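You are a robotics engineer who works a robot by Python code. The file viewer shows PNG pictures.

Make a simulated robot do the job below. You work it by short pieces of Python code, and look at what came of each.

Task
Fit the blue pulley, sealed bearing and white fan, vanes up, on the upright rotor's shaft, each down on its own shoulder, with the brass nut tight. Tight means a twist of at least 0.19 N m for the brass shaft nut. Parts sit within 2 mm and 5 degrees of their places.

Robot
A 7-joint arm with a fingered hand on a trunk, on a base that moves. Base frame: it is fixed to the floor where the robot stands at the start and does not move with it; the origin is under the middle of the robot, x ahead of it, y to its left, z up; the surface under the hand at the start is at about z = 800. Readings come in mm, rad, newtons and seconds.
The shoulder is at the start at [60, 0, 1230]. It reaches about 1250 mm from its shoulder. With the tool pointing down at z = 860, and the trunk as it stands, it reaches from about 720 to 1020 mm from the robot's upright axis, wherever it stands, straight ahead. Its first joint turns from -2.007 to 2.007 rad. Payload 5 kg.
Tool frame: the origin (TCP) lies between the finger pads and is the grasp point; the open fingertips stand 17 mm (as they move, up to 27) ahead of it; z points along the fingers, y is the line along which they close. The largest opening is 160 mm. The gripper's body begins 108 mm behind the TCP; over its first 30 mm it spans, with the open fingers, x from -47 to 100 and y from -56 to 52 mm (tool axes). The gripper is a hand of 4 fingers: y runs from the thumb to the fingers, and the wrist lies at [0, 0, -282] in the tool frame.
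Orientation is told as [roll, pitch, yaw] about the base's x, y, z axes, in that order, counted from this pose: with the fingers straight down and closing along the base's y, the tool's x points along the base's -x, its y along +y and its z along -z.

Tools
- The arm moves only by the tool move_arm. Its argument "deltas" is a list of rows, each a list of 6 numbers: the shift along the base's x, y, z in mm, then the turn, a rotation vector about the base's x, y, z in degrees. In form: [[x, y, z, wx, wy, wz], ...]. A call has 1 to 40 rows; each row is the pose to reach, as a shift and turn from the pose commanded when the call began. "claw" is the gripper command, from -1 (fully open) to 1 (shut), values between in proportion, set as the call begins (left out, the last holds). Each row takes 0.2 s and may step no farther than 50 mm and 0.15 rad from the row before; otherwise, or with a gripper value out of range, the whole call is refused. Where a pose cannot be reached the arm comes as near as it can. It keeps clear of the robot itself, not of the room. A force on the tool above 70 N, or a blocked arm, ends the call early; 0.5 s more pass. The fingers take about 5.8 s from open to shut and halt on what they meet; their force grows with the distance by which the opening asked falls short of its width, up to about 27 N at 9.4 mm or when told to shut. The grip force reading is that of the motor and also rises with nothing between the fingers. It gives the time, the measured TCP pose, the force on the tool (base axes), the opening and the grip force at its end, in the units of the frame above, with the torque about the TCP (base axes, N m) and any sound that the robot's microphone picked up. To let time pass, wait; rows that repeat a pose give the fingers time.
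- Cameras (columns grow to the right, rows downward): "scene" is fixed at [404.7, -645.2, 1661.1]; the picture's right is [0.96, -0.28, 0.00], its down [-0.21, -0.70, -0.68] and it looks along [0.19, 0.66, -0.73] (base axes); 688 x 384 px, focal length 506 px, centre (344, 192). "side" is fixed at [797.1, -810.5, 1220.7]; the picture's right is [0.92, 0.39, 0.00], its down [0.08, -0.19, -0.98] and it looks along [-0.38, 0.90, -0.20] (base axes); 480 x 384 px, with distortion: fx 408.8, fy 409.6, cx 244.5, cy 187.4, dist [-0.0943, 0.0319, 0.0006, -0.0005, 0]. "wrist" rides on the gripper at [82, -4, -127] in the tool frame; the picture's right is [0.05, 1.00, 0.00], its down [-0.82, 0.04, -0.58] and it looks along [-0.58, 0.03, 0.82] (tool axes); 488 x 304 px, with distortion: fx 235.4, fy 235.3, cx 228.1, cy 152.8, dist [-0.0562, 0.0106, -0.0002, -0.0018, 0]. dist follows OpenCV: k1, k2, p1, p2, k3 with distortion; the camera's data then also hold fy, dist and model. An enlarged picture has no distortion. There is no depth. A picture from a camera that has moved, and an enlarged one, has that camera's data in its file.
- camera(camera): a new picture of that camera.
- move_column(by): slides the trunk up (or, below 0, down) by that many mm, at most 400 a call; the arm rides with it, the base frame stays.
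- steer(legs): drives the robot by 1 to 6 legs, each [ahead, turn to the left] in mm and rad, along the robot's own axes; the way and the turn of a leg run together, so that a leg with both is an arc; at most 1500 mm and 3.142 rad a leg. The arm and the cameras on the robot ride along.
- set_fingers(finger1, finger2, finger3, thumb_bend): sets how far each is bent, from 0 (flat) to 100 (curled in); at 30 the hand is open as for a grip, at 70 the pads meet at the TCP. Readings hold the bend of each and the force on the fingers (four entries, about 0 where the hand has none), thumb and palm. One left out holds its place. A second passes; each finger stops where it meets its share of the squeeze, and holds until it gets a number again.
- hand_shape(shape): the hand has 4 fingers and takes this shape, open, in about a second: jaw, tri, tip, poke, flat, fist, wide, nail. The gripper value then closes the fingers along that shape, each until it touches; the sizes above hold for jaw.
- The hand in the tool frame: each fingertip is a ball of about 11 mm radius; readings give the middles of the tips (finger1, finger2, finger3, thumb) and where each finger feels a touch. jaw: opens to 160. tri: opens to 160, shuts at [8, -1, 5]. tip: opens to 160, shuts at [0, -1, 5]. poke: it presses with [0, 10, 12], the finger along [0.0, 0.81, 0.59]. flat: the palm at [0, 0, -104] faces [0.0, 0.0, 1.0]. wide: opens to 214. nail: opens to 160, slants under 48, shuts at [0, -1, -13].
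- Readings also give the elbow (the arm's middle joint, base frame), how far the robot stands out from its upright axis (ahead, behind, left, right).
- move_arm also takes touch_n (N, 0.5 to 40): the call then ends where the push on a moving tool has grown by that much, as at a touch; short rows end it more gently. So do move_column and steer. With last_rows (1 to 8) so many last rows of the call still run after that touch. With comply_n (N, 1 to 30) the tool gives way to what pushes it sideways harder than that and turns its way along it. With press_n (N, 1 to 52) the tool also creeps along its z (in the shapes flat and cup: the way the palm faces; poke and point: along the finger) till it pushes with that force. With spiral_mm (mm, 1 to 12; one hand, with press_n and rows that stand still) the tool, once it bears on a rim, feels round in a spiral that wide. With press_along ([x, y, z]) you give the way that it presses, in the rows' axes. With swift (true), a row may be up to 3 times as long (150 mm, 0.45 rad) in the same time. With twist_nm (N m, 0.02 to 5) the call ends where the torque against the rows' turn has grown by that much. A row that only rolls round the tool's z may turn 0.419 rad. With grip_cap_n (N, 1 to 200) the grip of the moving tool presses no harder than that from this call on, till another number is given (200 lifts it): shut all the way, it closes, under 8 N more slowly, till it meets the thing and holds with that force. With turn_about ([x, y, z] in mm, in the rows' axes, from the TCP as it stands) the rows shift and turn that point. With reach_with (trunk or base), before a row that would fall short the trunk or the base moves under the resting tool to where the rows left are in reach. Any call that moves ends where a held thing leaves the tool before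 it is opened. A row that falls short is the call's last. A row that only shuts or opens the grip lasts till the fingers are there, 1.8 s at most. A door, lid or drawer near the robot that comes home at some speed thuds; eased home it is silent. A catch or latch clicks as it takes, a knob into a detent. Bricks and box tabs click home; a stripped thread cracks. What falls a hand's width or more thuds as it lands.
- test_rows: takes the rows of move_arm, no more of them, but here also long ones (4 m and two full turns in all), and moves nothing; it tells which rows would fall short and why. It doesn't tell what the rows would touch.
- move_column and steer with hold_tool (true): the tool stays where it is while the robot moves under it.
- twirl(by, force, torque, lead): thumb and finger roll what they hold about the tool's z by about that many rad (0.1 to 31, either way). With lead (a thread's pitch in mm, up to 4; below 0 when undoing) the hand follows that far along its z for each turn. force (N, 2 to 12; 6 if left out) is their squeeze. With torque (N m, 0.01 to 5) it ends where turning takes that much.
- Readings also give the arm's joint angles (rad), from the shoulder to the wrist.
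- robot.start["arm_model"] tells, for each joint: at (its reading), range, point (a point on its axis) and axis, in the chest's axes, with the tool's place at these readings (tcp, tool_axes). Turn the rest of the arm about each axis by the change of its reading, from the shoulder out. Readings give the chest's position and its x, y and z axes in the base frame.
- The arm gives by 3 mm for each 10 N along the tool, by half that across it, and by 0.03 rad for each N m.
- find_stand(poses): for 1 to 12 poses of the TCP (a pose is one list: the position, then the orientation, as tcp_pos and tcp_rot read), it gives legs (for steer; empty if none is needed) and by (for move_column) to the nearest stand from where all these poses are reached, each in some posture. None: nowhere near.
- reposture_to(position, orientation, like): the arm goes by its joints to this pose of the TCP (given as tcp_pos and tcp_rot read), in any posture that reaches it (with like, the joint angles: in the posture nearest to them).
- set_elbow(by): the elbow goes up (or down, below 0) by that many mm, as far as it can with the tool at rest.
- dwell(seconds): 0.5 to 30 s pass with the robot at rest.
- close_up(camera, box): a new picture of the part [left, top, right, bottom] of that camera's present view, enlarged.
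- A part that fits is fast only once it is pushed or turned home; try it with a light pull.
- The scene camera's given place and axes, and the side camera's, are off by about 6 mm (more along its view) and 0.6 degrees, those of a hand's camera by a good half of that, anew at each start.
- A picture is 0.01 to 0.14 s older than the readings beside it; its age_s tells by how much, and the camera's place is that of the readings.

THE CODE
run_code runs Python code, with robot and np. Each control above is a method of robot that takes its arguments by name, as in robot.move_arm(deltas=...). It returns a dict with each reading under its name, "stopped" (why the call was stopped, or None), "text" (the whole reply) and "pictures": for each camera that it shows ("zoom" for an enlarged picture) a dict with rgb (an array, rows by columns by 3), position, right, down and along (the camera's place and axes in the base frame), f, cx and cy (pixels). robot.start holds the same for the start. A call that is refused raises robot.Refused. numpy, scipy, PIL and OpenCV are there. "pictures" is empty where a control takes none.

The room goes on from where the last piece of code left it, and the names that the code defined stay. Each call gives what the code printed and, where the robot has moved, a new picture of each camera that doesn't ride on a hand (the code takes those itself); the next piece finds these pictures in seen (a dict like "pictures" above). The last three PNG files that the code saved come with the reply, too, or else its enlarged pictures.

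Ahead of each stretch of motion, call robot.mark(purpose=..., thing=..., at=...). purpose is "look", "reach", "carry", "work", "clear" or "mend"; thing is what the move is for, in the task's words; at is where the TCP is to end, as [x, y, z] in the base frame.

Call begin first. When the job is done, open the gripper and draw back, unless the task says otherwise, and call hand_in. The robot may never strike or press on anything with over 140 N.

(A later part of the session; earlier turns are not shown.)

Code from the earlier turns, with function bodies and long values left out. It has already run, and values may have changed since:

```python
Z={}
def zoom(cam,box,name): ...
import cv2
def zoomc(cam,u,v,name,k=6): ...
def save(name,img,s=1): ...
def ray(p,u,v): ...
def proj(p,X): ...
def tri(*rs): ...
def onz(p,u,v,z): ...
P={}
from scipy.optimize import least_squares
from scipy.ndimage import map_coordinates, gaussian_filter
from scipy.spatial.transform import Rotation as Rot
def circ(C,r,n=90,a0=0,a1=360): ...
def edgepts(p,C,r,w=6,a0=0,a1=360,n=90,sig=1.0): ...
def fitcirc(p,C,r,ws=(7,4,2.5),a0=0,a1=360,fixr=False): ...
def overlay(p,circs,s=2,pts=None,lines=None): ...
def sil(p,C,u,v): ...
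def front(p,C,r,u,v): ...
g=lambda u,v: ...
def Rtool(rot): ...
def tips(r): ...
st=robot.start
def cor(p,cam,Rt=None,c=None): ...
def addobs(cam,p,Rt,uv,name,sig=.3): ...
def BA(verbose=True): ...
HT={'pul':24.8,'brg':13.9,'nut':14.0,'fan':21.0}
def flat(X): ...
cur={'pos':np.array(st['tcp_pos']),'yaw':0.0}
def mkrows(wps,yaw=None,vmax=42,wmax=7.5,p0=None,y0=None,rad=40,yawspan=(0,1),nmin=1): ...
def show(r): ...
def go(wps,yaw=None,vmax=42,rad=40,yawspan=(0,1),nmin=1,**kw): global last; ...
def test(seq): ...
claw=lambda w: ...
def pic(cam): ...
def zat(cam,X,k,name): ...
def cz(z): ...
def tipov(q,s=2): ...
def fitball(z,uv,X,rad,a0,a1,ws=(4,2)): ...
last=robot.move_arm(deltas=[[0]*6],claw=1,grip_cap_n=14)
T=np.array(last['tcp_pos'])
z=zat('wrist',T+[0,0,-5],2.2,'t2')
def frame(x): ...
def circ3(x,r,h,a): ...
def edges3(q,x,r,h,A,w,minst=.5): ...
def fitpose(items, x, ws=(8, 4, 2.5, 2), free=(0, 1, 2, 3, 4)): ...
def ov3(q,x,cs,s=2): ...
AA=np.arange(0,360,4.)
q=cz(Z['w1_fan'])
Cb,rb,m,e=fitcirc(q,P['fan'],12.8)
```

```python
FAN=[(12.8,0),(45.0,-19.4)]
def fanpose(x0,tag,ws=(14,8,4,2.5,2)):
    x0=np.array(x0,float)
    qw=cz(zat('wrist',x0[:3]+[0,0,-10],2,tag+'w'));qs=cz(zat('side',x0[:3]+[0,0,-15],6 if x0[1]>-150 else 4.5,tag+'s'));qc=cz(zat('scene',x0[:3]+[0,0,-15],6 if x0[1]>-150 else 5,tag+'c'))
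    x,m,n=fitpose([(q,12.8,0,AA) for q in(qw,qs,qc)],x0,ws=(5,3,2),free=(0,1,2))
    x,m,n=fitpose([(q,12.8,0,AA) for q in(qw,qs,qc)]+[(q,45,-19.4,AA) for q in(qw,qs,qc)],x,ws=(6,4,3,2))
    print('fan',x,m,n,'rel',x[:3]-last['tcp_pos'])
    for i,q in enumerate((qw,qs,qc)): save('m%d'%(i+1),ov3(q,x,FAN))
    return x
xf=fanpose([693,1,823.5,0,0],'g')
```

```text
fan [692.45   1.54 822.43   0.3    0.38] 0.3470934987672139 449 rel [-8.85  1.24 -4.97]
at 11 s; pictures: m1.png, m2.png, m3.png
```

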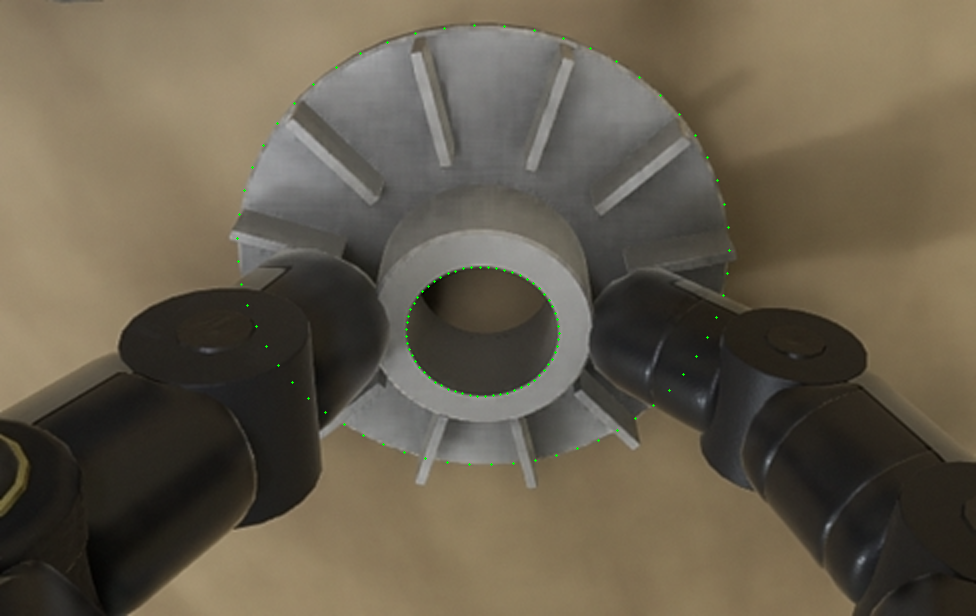

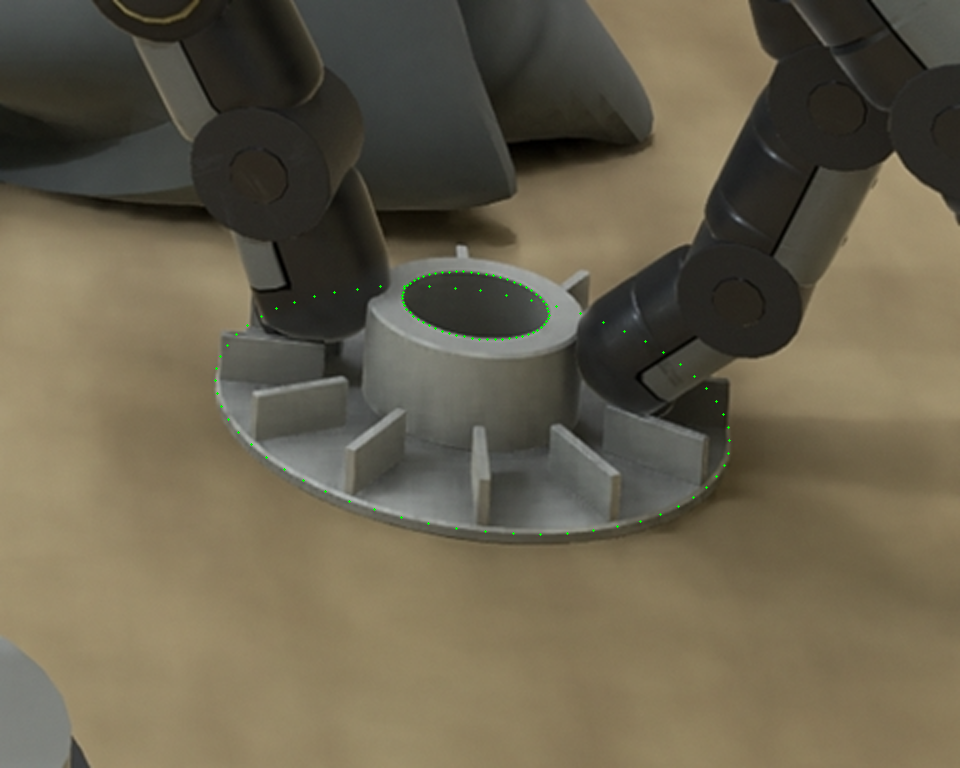

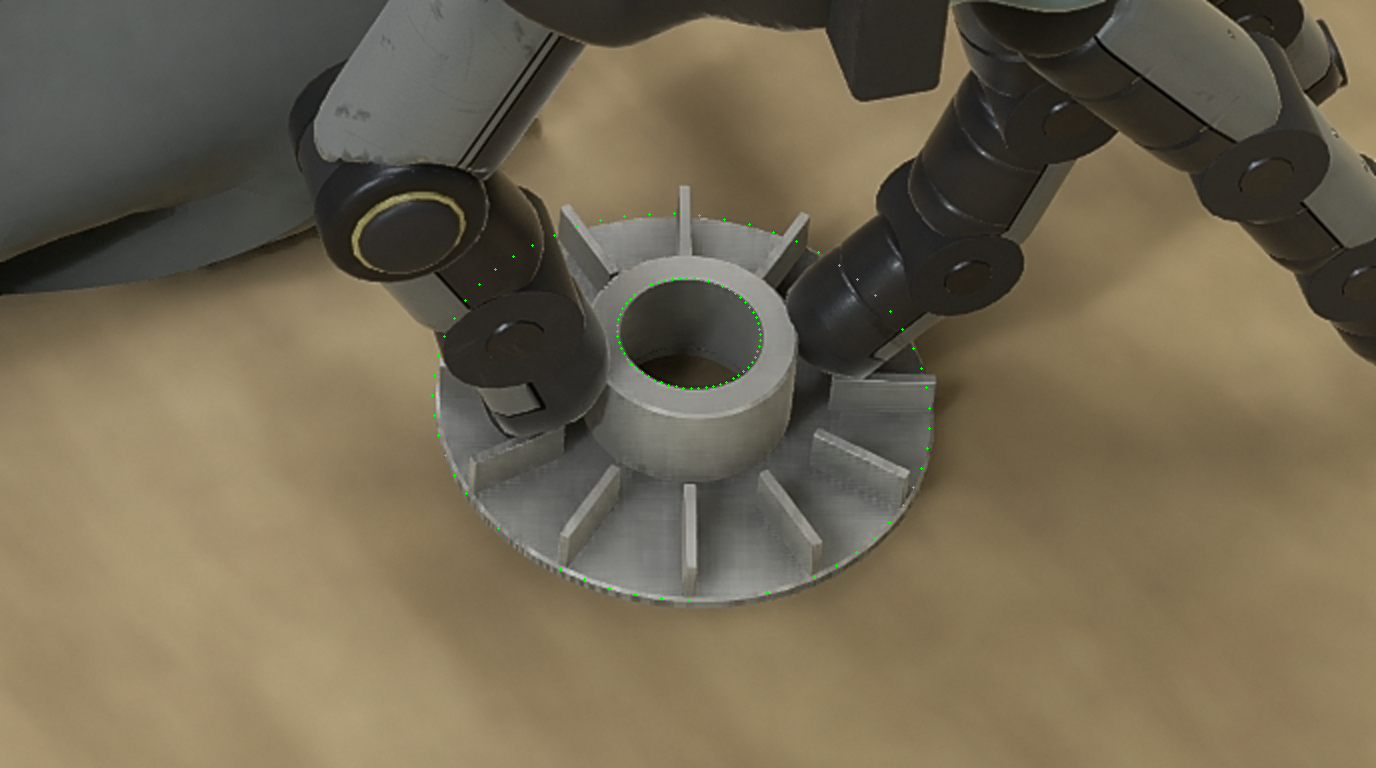

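```python
robot.mark(purpose='carry',thing='white fan',at=[666,-303,938])
go([[699.8,0.8,848]],vmax=8)
xf=fanpose(np.r_[np.array(last['tcp_pos'])+[-8.8,1.2,-5.5],0,0],'g')
```

```text
{'stopped': None, 't': 12.1, 'tcp_pos': [700.3, 0.5, 849.2], 'tcp_rot': [-0.001, 0.0, -1.639], 'ft_force': [0.5, 0.1, -0.4], 'ft_torque': [0.05, 0.01, 0.0], 'width': 28.3, 'grasp_force': 13.5, 'finger forces': [0.0, 30.2, 0.0, 0.1, 15.3, 0.1], 'fingertips': [[30.1, 95.2, 4.3], [-0.2, 21.1, 7.9], [-30.3, 94.5, 3.4], [-0.3, -35.3, 4.1]], 'joint angles': [-0.056, 0.85, -0.072, 1.85, 0.124, 0.447, -0.037]}
fan [692.59   1.29 843.94   0.13   1.03] 0.47432470365144497 438 rel [-7.71  0.79 -5.26]
at 12 s; pictures: scene, side, m1.png, m2.png, m3.png
```

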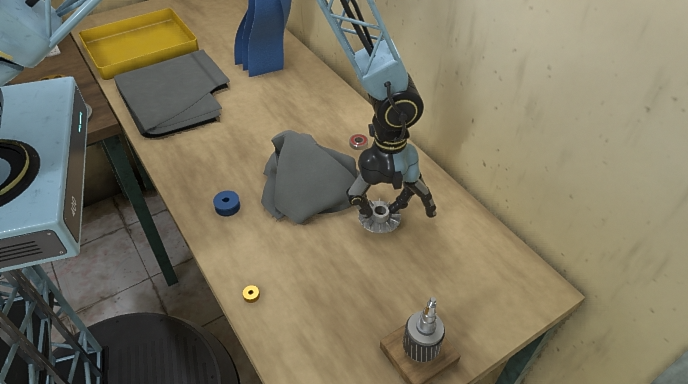

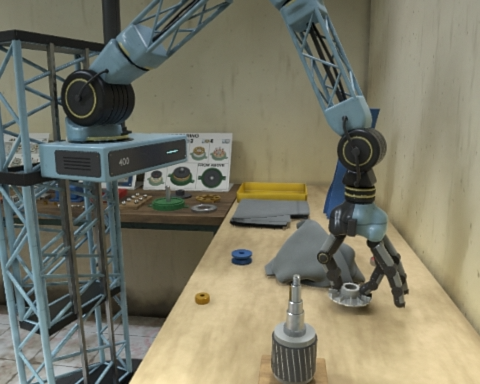

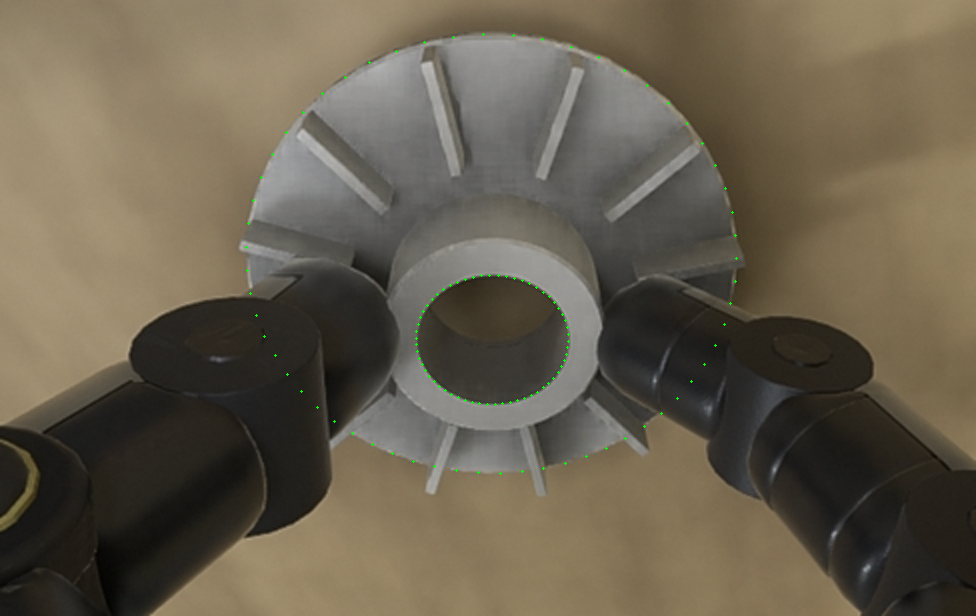

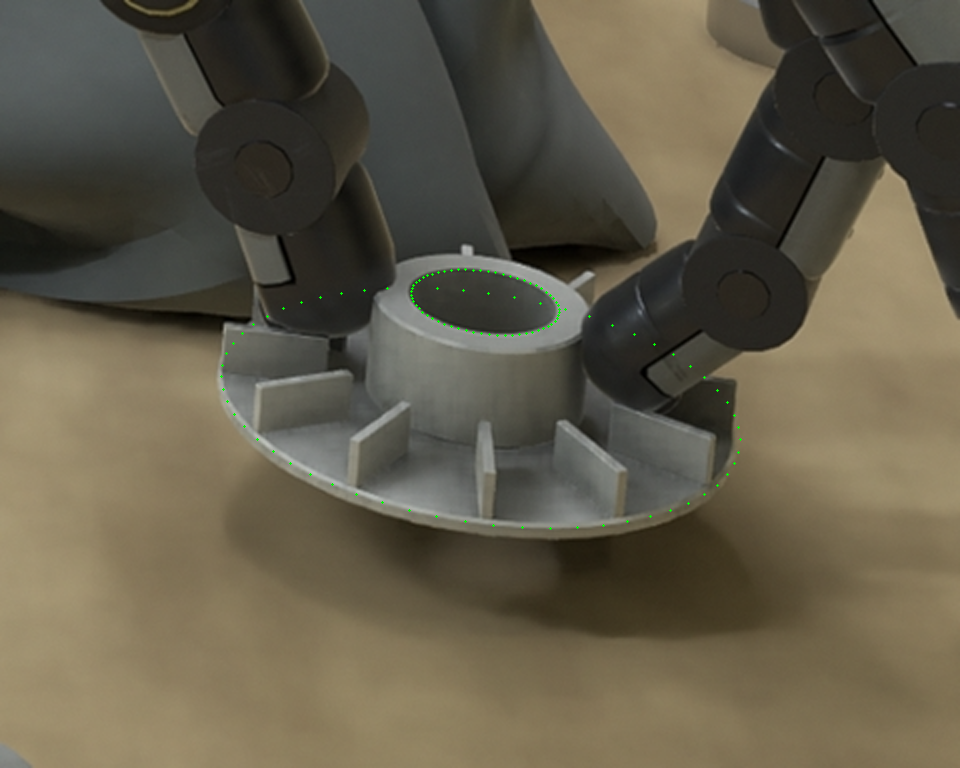

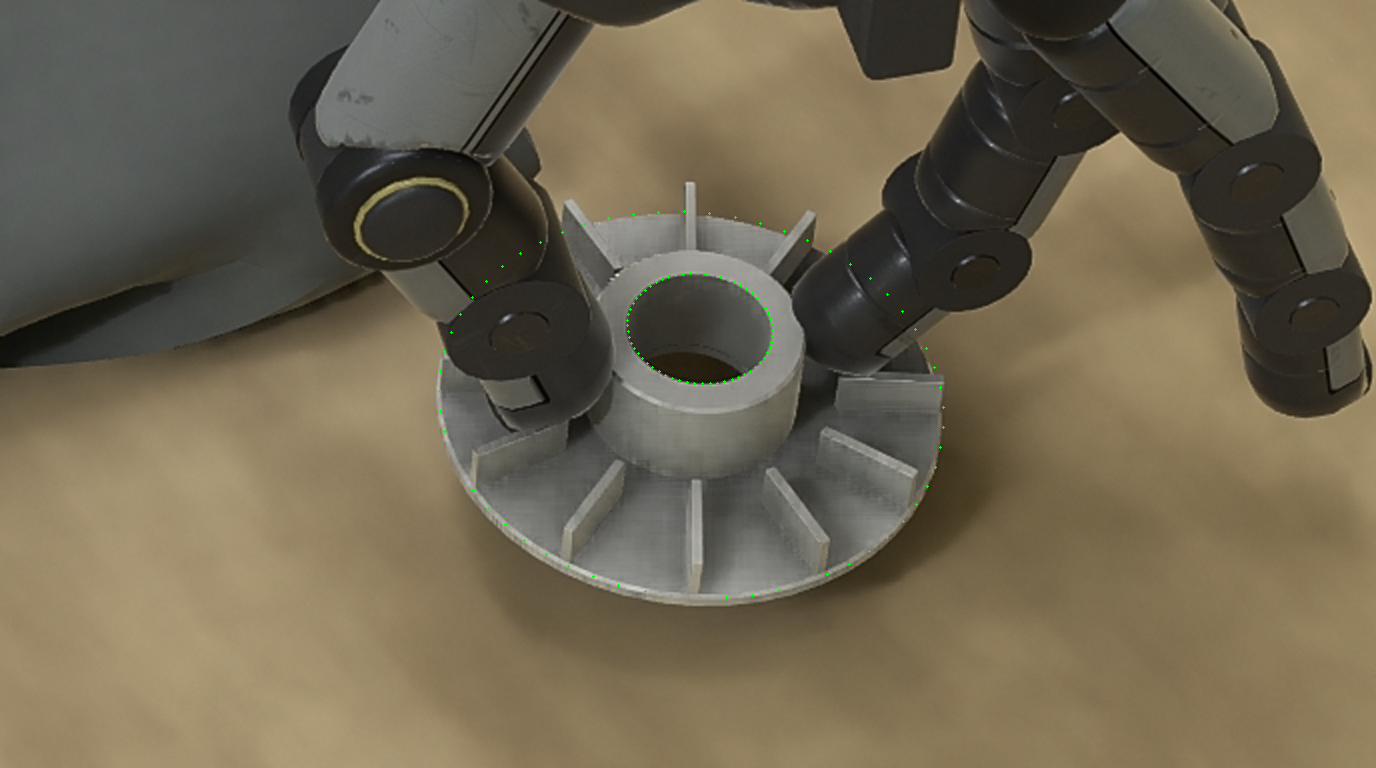

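```python
print(last['bend'])
r=robot.camera(camera='side');print(r['text'],r['taken'])
z=zat('side',np.array(last['tcp_pos'])+[30,0,10],3,'t1');save('m1',tipov(cz(z)))
```

```text
[26.0, 64.0, 27.0, 59.0]
taken 
[[671.56 417.54]
 [438.26 419.3 ]
 [650.19 489.73]
 [280.32 378.18]]
at 12 s; pictures: m1.png
```

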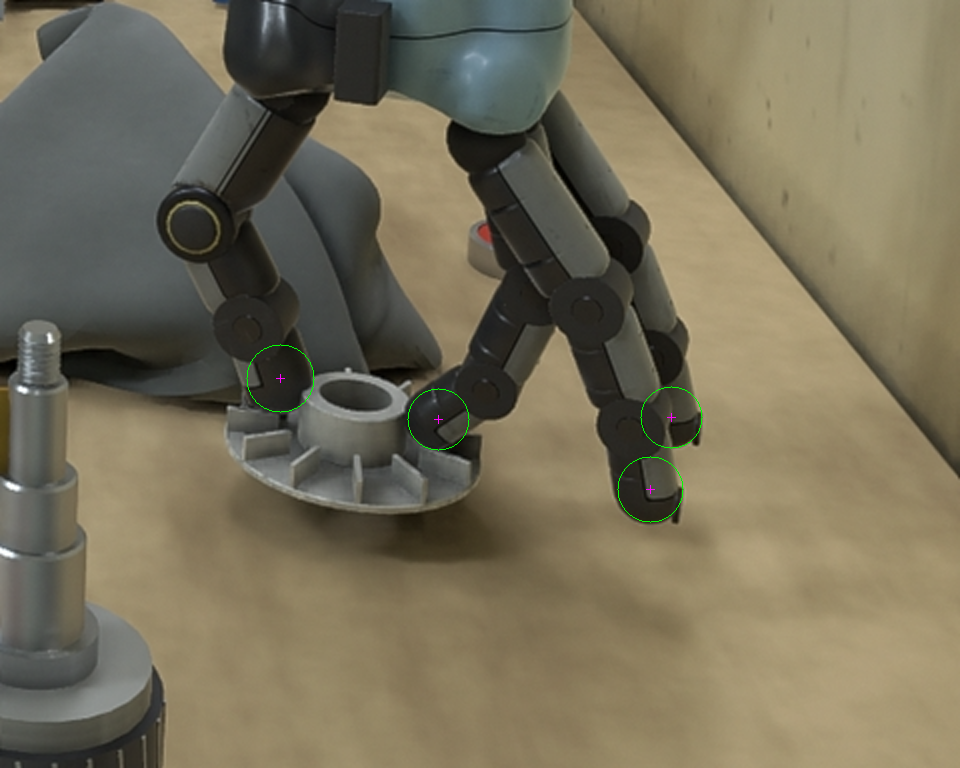

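```python
go([[688,-100,865]],vmax=25)
print(last['bend'],last['touch'])
```

```text
{'stopped': None, 't': 13.7, 'tcp_pos': [688.2, -100.2, 864.7], 'tcp_rot': [0.0, -0.001, -1.638], 'ft_force': [0.1, 0.9, -0.1], 'ft_torque': [0.0, -0.01, 0.03], 'width': 28.3, 'grasp_force': 13.7, 'finger forces': [0.1, 29.3, 0.0, 0.0, 15.2, 0.1], 'fingertips': [[30.1, 95.2, 4.3], [-0.2, 21.1, 7.9], [-30.3, 94.5, 3.4], [-0.3, -35.3, 4.1]], 'joint angles': [0.115, 0.817, -0.056, 1.866, 0.094, 0.461, -0.171]}
[26.0, 64.0, 27.0, 59.0] [None, [0.8, 18.9, 19.1], None, [-0.7, -27.5, 8.1]]
at 14 s; pictures: scene, side
```

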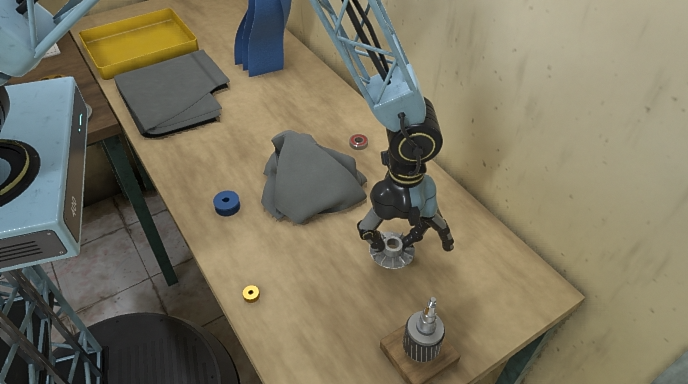

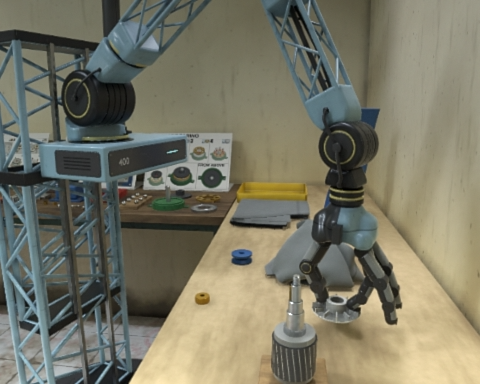

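```python
go([[676,-205,1045],[665.3,-303,1028]],vmax=32,rad=70)
xf=fanpose(np.r_[np.array(last['tcp_pos'])+[-7.7,.8,-5.3],0,1],'h')
print(P['sh'])
```

```text
{'stopped': None, 't': 16.5, 'tcp_pos': [665.5, -304.2, 1026.8], 'tcp_rot': [-0.001, 0.003, -1.639], 'ft_force': [0.0, -0.3, -0.7], 'ft_torque': [0.0, -0.02, 0.0], 'width': 28.3, 'grasp_force': 14.3, 'finger forces': [0.0, 26.0, 0.0, 0.1, 15.3, 0.0], 'fingertips': [[30.1, 95.2, 4.3], [-0.2, 21.1, 7.9], [-30.3, 94.5, 3.4], [-0.3, -35.3, 4.1]], 'joint angles': [0.393, 0.625, -0.098, 1.749, 0.084, 0.773, -0.466]}
fan [ 658.33 -303.48 1022.08    0.69    2.35] 0.366813702956186 307 rel [-7.17  0.72 -4.72]
[ 657.64 -302.19  990.16]
at 17 s; pictures: scene, side, m1.png, m2.png, m3.png
```

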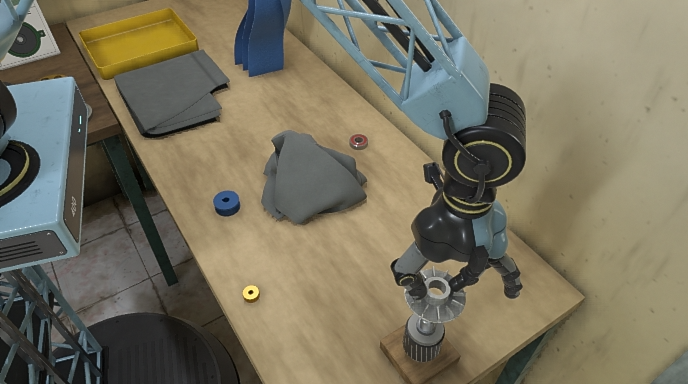

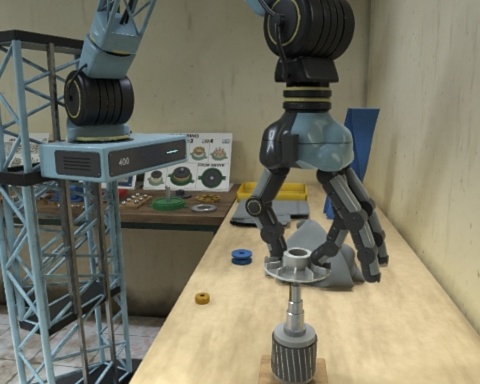

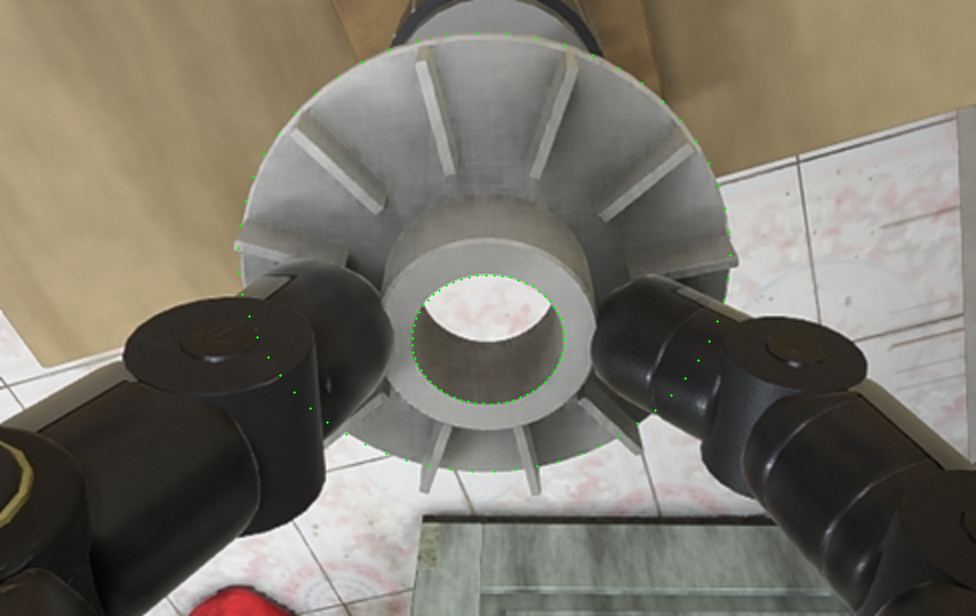

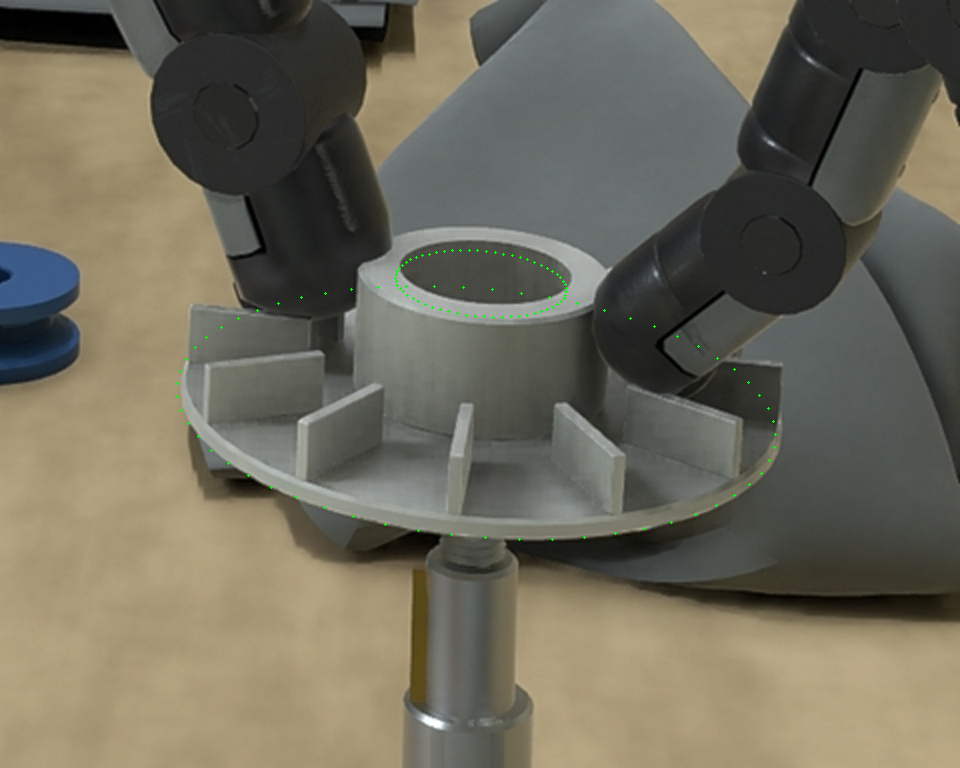

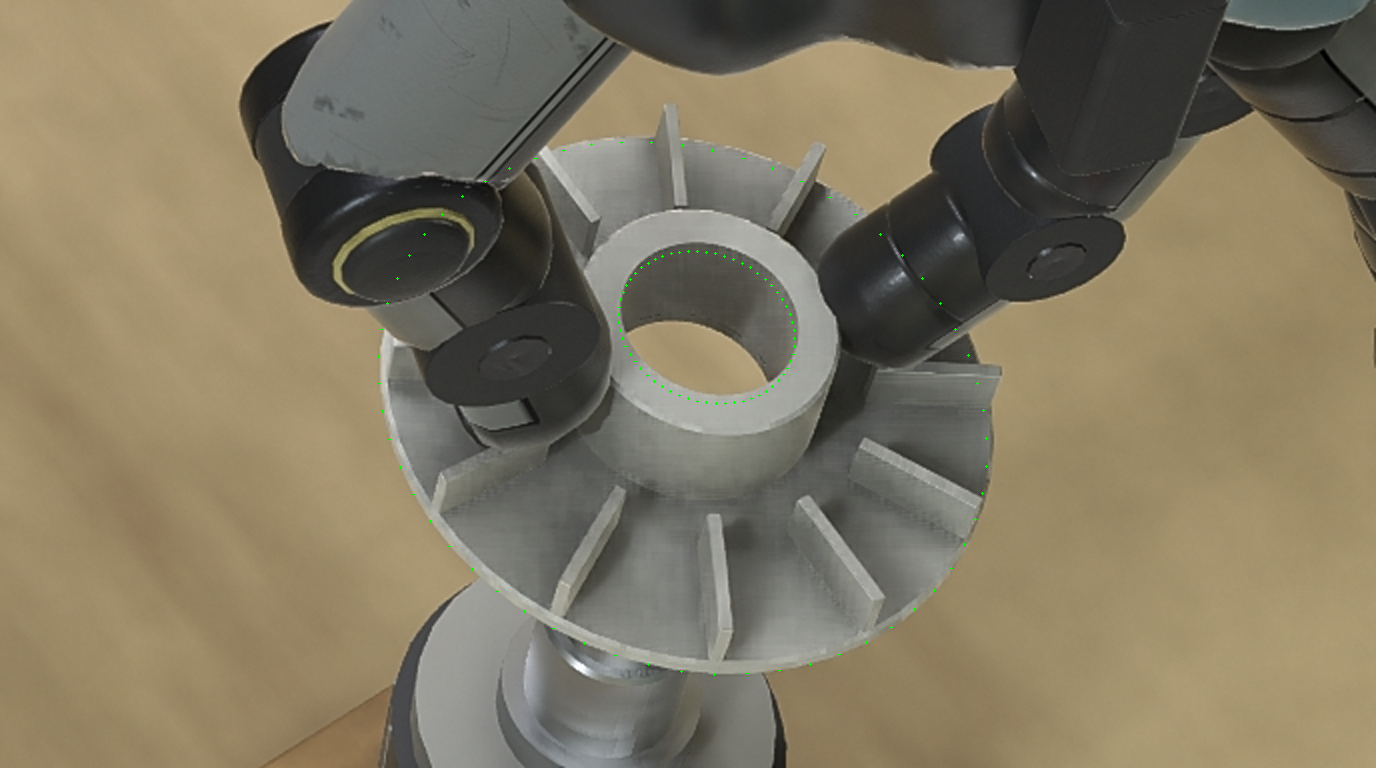

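```python
for t,uv in(('hw',(489,339)),('hs',(485,272)),('hc',(709,319))):
    z=Z[t];q=cz(z);C,r,m,e=fitcirc(q,onz(q,uv[0]/2,uv[1]/2,1023),12.8,ws=(4,3,2));print(t,C,r,m)
    addobs(z['cam'],z,z['Rt'],proj(q,C)[0],'fanh',.25 if t!='hw' else .6)
P['fanh']=C
T=tips(last)
for n,i,uv,rad,a0,a1 in [('hs',1,(668,322),10.4,150,255),('hc',1,(888,294),10.4,110,270)]:
    u=fitball(Z[n],np.array(uv)/2,T[i],rad,a0,a1);addobs(Z[n]['cam'],Z[n],Z[n]['Rt'],u,T[i],1.)
BA()
qs,qc,qw=cz(Z['hs']),cz(Z['hc']),cz(Z['hw'])
x=np.r_[P['fanh'],0.5,2]
for qq in([qs,qc],[qs,qc,qw],[qw]):
    xx,m,n=fitpose([(q,12.8,0,AA) for q in qq]+[(q,45,-18.6,AA) for q in qq],x,ws=(3,2,2));print(xx,m,n)
xx,m,n=fitpose([(q,12.8,0,AA) for q in (qs,qc)]+[(q,45,-18.6,AA) for q in (qs,qc)],x,ws=(3,2,2))
save('m1',ov3(qs,xx,[(12.8,0),(45,-18.6),(19.3,-18.6)]));save('m2',ov3(qc,xx,[(12.8,0),(45,-18.6),(12.8,-20.4)]))
# shaft axis from lower circles
for n in('c1_blk','s1_blk'):
    q=cz(Z[n])
    print(n,fitcirc(q,P['sh'],4,ws=(2,1.5))[:3])
xr,m,n=fitpose([(cz(Z['c1_blk']),29.2,0,AA),(cz(Z['s1_blk']),29.2,0,AA)],np.r_[P['sh']+[0,0,-86],0,0],ws=(4,3,2),free=(0,1,2));print('rotor top',xr,m)
save('m3',np.hstack([ov3(cz(Z['s1_blk']),xr,[(29.2,0)]),ov3(cz(Z['c1_blk']),xr,[(29.2,0)])[:,400:1000]]))
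```

```text
hw [ 658.15 -302.9  1023.  ] 12.67223926612789 0.07874406182339033
hs [ 658.1 -300.9 1023. ] 13.064754764517744 0.31164713451272696
hc [ 658.93 -302.71 1023.  ] 12.7785473773176 0.06975224600127383
ball [663.59 319.57] r 10.45 0.109
ball [897.35 290.02] r 11.18 0.242
  res side [ 465.82  526.7  1207.8 ] [0.07 1.37]
  res side [741.06  -0.5  880.4 ] [-0.38 -1.16]
  res scene [741.06  -0.5  880.4 ] [-0.32 -1.11]
  res side [ 686.53 -305.81 1018.88] [0.27 1.46]
  res scene [ 686.53 -305.81 1018.88] [-0.95  1.37]
brg [729.5  258.47 814.59] [0.44 0.94 0.6 ]
fan [699.42   0.36 822.43] [0.33 0.46 0.49]
fanh [ 658.23 -303.14 1022.77] [0.45 0.57 0.57]
nut [396.21 -99.66 814.8 ] [0.8  0.85 0.65]
pul [384.73 140.64 825.08] [0.71 1.14 0.65]
sh [ 657.25 -302.18  989.16] [0.44 0.61 0.59]
{'scene': array([ 1.76,  3.94, -9.07, -0.42, -0.53, -0.45]), 'side': array([-3.64,  6.21, -0.91, -0.23,  0.09,  0.1 ]), 'wrist': array([ 0.56, -2.26,  0.02,  0.22,  0.09,  0.12])} cost 18.17209681777443
[ 658.3  -303.18 1022.81    0.14    1.99] 0.25212514265933555 279
[ 658.29 -303.08 1022.74    0.2     1.79] 0.39080475792039854 408
[ 658.16 -303.4  1022.1     1.22    1.39] 0.22382832960904617 155
c1_blk (array([ 657.26, -302.14,  989.16]), np.float64(3.962251054285288), np.float64(0.037344975264767655))
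Traceback (most recent call last):
  File "code21", line 19, in <module>
    print(n,fitcirc(q,P['sh'],4,ws=(2,1.5))[:3])
            ~~~~~~~^^^^^^^^^^^^^^^^^^^^^^^^
  File "code5", line 27, in fitcirc
    s=least_squares(f,[C[0],C[1],r],loss='cauchy',f_scale=.12)
  File "code5", line 26, in <lambda>
    f=lambda x:np.hypot(X[:,0]-x[0],X[:,1]-x[1])-(r if fixr else x[2])
                        ~^^^^^
IndexError: too many indices for array: array is 1-dimensional, but 2 were indexed
at 17 s; pictures: m1.png, m2.png
```

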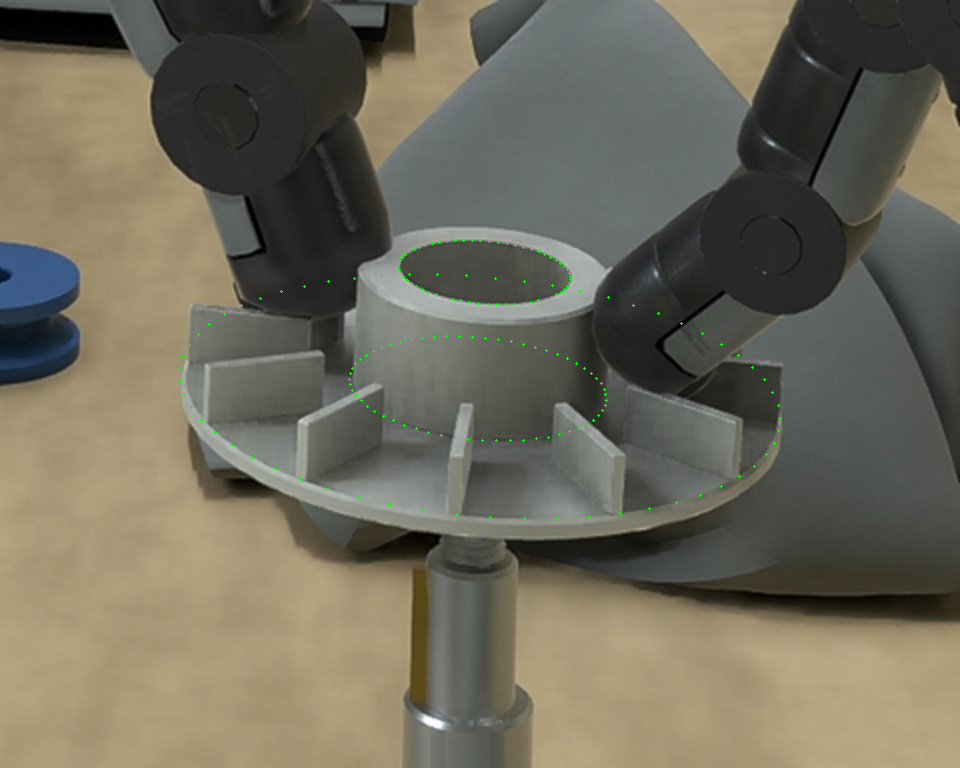

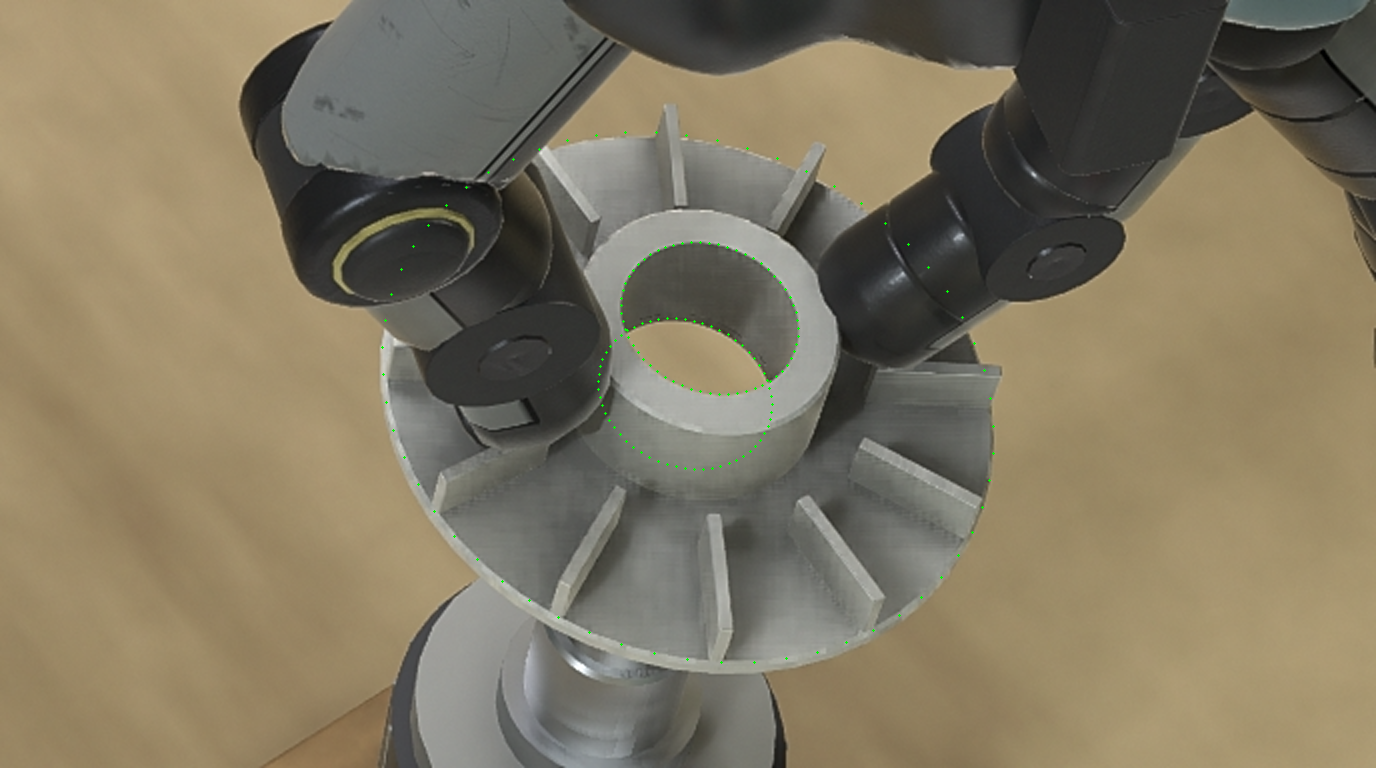

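```python
xr,m,n=fitpose([(cz(Z['c1_blk']),29.2,0,AA),(cz(Z['s1_blk']),29.2,0,AA)],np.r_[P['sh']+[0,0,-86],0,0],ws=(4,3,2),free=(0,1,2));print('rotor top',xr,m)
cur['R']=Rot.from_euler('z',cur['yaw'],degrees=True)
def ease(n):
    i=np.arange(n);v=np.minimum(1,np.minimum(i+1,n-i)/3.);return np.cumsum(v)/v.sum()
def sync():
    cur['pos']=np.array(last['tcp_pos']);cur['R']=Rot.from_euler('xyz',last['tcp_rot']);cur['yaw']=np.degrees(last['tcp_rot'][2])
def rel(d,w=(0,0,0),n=4,about=(0,0,0),**kw):
    global last
    d=np.array(d,float);w=np.array(w,float);a=np.array(about,float)
    rows=[list(u*d+a-Rot.from_rotvec(np.radians(u*w)).apply(a))+list(u*w) for u in ease(n)]
    last=robot.move_arm(deltas=rows,**kw)
    if last['stopped'] or 'press_n' in kw or 'comply_n' in kw: sync()
    else:
        cur['pos']=cur['pos']+rows[-1][:3];cur['R']=Rot.from_rotvec(np.radians(w))*cur['R'];cur['yaw']+=w[2]
    show(last);return last
def gorows(wps,yaw=None,vmax=42,rad=40,yawspan=(0,1),nmin=1,tilt=(0,0)):
    yaw=cur['yaw'] if yaw is None else yaw
    rows=np.array(mkrows(wps,yaw,vmax,rad=rad,yawspan=yawspan,nmin=nmin))
    t0=(cur['R']*Rot.from_euler('z',cur['yaw'],degrees=True).inv()).as_rotvec();t1=np.radians([*tilt,0])
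    for r_,u in zip(rows,ease(len(rows))):
        Rk=Rot.from_rotvec(t0*(1-u)+t1*u)*Rot.from_euler('z',cur['yaw']+r_[5],degrees=True)
        r_[3:]=np.degrees((Rk*cur['R'].inv()).as_rotvec())
    return rows.tolist(),Rk,yaw
def go(wps,yaw=None,vmax=42,rad=40,yawspan=(0,1),nmin=1,tilt=(0,0),**kw):
    global last
    rows,Rk,yaw=gorows(wps,yaw,vmax,rad,yawspan,nmin,tilt)
    last=robot.move_arm(deltas=rows,**kw)
    if last['stopped']: sync()
    else: cur['pos']=np.array(wps[-1],float);cur['yaw']=yaw;cur['R']=Rk
    show(last);return last
def fanpose(x0,tag):
    x0=np.array(x0,float)
    qw=cz(zat('wrist',x0[:3]+[0,0,-5],2,tag+'w'));qs=cz(zat('side',x0[:3]+[0,0,-10],4.5,tag+'s'));qc=cz(zat('scene',x0[:3]+[0,0,-10],5,tag+'c'))
    x,m,n=fitpose([(q,12.8,0,AA) for q in(qs,qc,qw)],x0,ws=(6,3,2),free=(0,1,2))
    x,m,n=fitpose([(q,12.8,0,AA) for q in(qs,qc)]+[(q,45,-18.6,AA) for q in(qs,qc)],x,ws=(4,3,2))
    print('fan',x,m,n,'rel',x[:3]-last['tcp_pos'],'to shaft top',x[:3]-P['sh'])
    for i,q in enumerate((qw,qs,qc)):
        img=ov3(q,x,[(12.8,0),(45,-18.6)])
        for a in proj(q,circ(P['sh'],3.96,30))*2-.5: cv2.circle(img,(int(round(a[0])),int(round(a[1]))),1,(255,0,0),-1)
        save('m%d'%(i+1),img)
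    return x
rel([-1.0,0.7,-62],[-.3,-2,0],n=7,about=[-7.2,1,-4])
xf=fanpose(np.r_[np.array(last['tcp_pos'])+[-7.1,1,-4.3],0,0],'i')
```

```text
rotor top [ 657.33 -302.19  904.65    0.      0.  ] 0.38183421408471757
{'stopped': None, 't': 18.4, 'tcp_pos': [665.8, -303.2, 966.9], 'tcp_rot': [0.037, 0.002, -1.64], 'ft_force': [-0.5, 0.2, 0.0], 'ft_torque': [0.01, 0.0, -0.01], 'width': 28.3, 'grasp_force': 14.1, 'finger forces': [0.0, 26.0, 0.0, 0.1, 15.3, 0.0], 'fingertips': [[30.1, 95.2, 4.3], [-0.2, 21.1, 7.9], [-30.3, 94.5, 3.4], [-0.3, -35.3, 4.1]], 'joint angles': [0.415, 0.693, -0.073, 1.794, 0.106, 0.623, -0.489]}
fan [ 658.34 -302.44  961.69   -0.18   -0.4 ] 0.1962101128979947 263 rel [-7.46  0.76 -5.21] to shaft top [  1.09  -0.26 -27.47]
at 18 s; pictures: scene, side, m1.png, m2.png, m3.png
```

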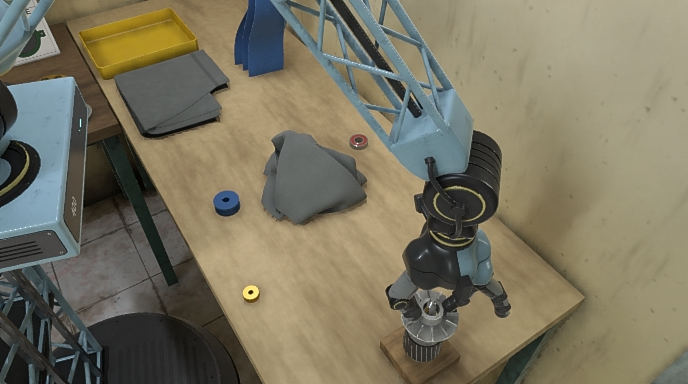

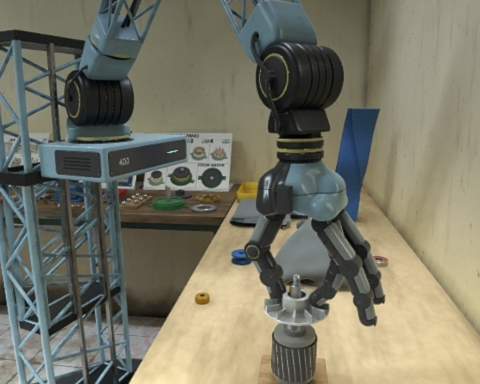

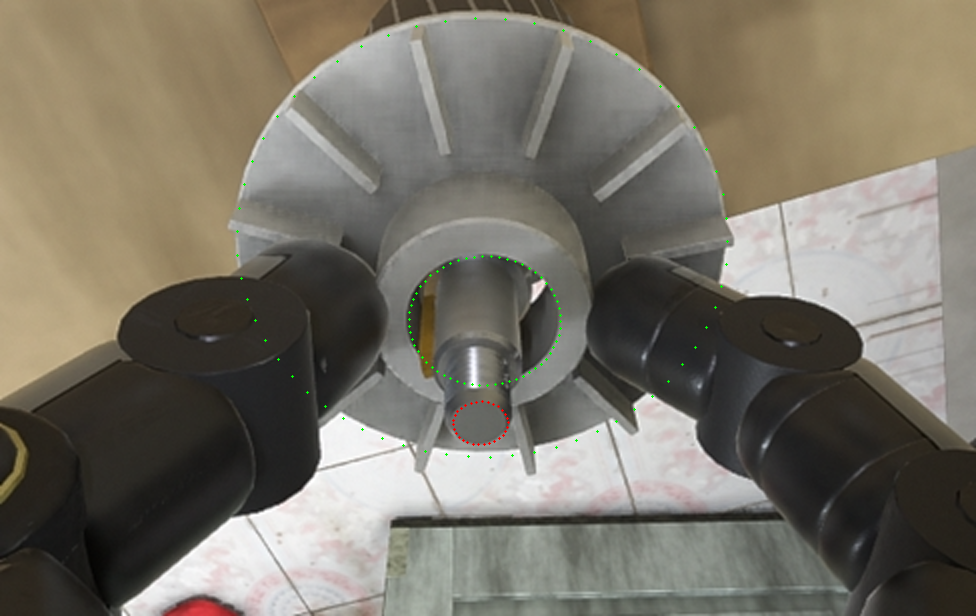

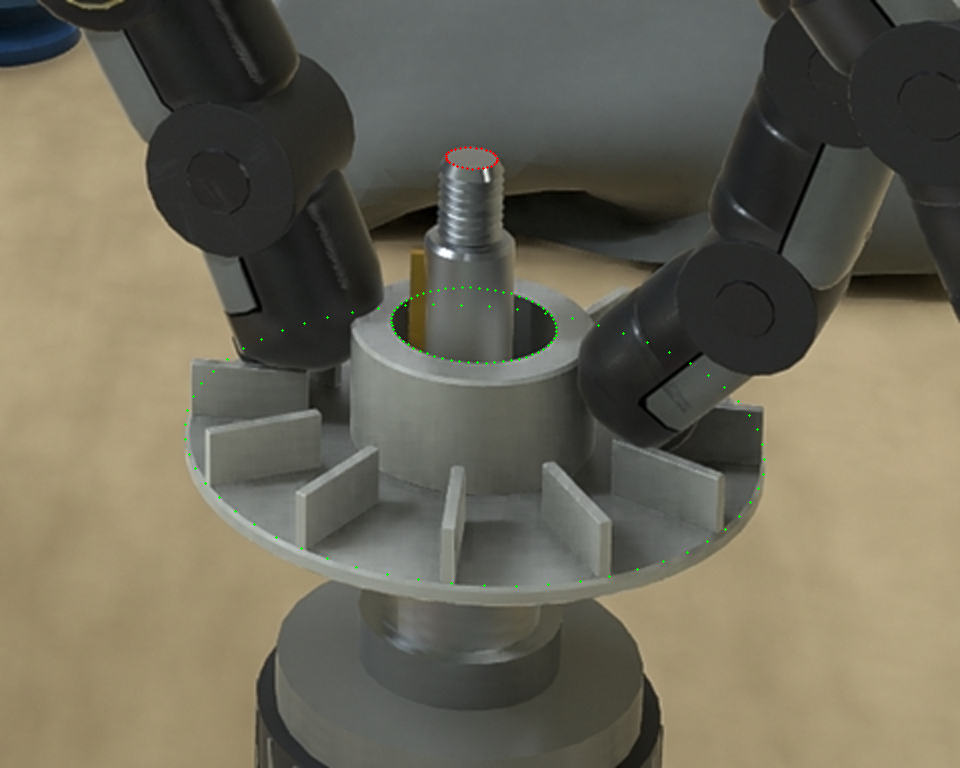

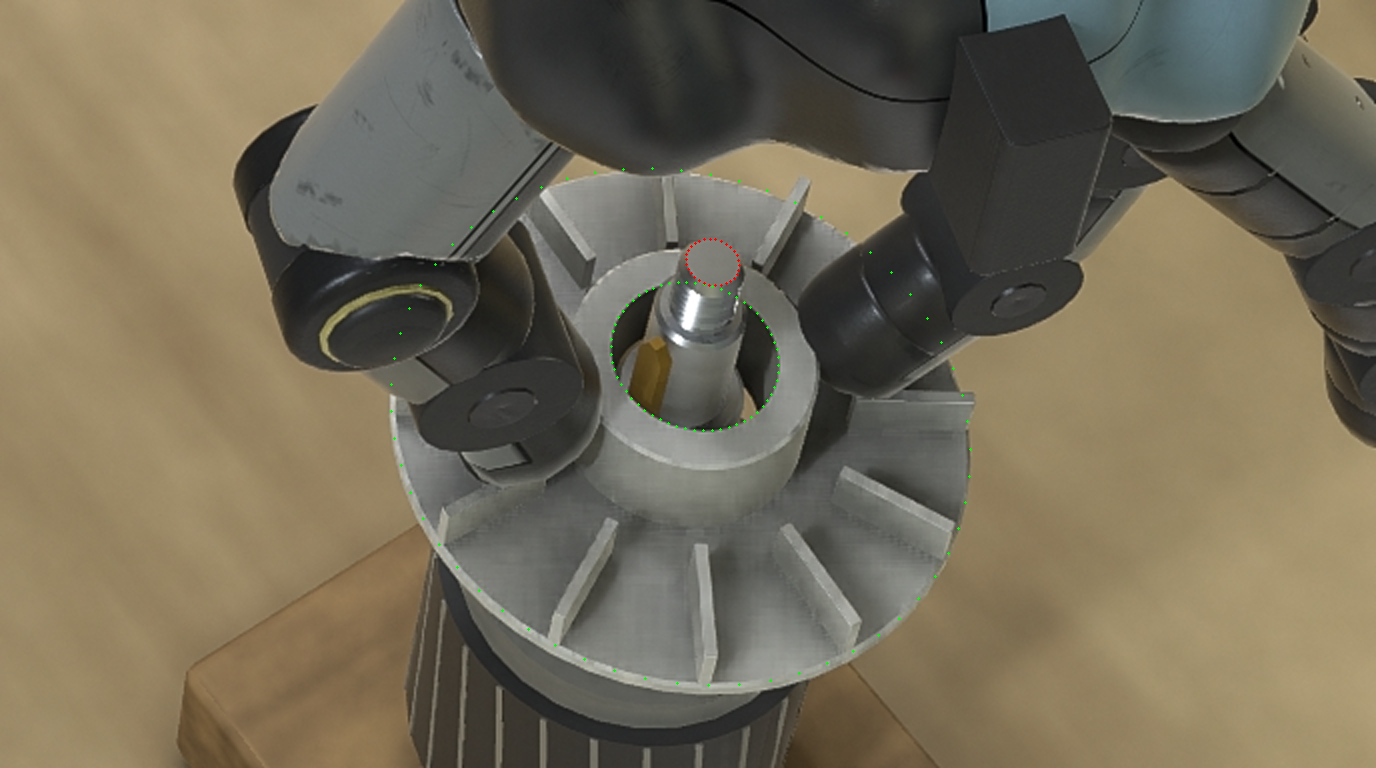

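```python
z=Z['iw'];q=cz(z);C,r,m,e=fitcirc(q,P['sh'],3.96,ws=(2,1.5));print(C,r,m);addobs('wrist',z,z['Rt'],proj(q,C)[0],'sh',.6)
def rows_(rows,**kw):
    global last
    last=robot.move_arm(deltas=rows,**kw)
    if last['stopped'] or 'press_n' in kw or 'comply_n' in kw: sync()
    else:
        cur['pos']=cur['pos']+rows[-1][:3];cur['R']=Rot.from_rotvec(np.radians(rows[-1][3:]))*cur['R'];cur['yaw']+=rows[-1][5]
    show(last);print([l for l in last['text'].split('\n') if l.split(':')[0] not in st and not l.startswith('joints allow')]);return last
rows_([[-.7,.15,-1,0,0,0],[-1.1,.25,-2.5,0,0,0]]+[[-1.1,.25,-d,0,0,0] for d in (4,5.5,7,9,12,15,18,21,24,26,28,29.5,31,32,33)],touch_n=6)
xf=fanpose(np.r_[np.array(last['tcp_pos'])+[-7.4,.8,-5],0,0],'j')
```

```text
[ 656.97 -302.05  989.16] 3.957394629908244 0.029363815211294053
{'stopped': "stopped in row 16: the force on the tool changed by as much as was asked; the commanded pose now lies on the row's line, as far along as the tool got", 't': 22.0, 'tcp_pos': [664.6, -303.0, 937.9], 'tcp_rot': [0.037, -0.001, -1.637], 'ft_force': [0.5, -0.7, 1.6], 'ft_torque': [0.02, 0.07, -0.01], 'width': 28.2, 'grasp_force': 13.6, 'finger forces': [0.0, 28.2, 0.0, 0.0, 20.7, 0.0], 'fingertips': [[30.1, 95.2, 4.3], [-0.2, 21.1, 7.9], [-30.3, 94.5, 3.4], [-0.3, -35.3, 4.1]], 'joint angles': [0.421, 0.731, -0.068, 1.798, 0.108, 0.581, -0.492]}
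['touch: [-, [-0.5, 18.7, 18.3], -, [0.1, -30.6, 9.8]]', "stopped in row 16: the force on the tool changed by as much as was asked; the commanded pose now lies on the row's line, as far along as the tool got"]
fan [ 656.87 -302.17  934.62   -0.45    0.73] 0.454434399511881 192 rel [-7.73  0.83 -3.28] to shaft top [ -0.39   0.01 -54.54]
at 22 s; pictures: scene, side, m1.png, m2.png, m3.png
```

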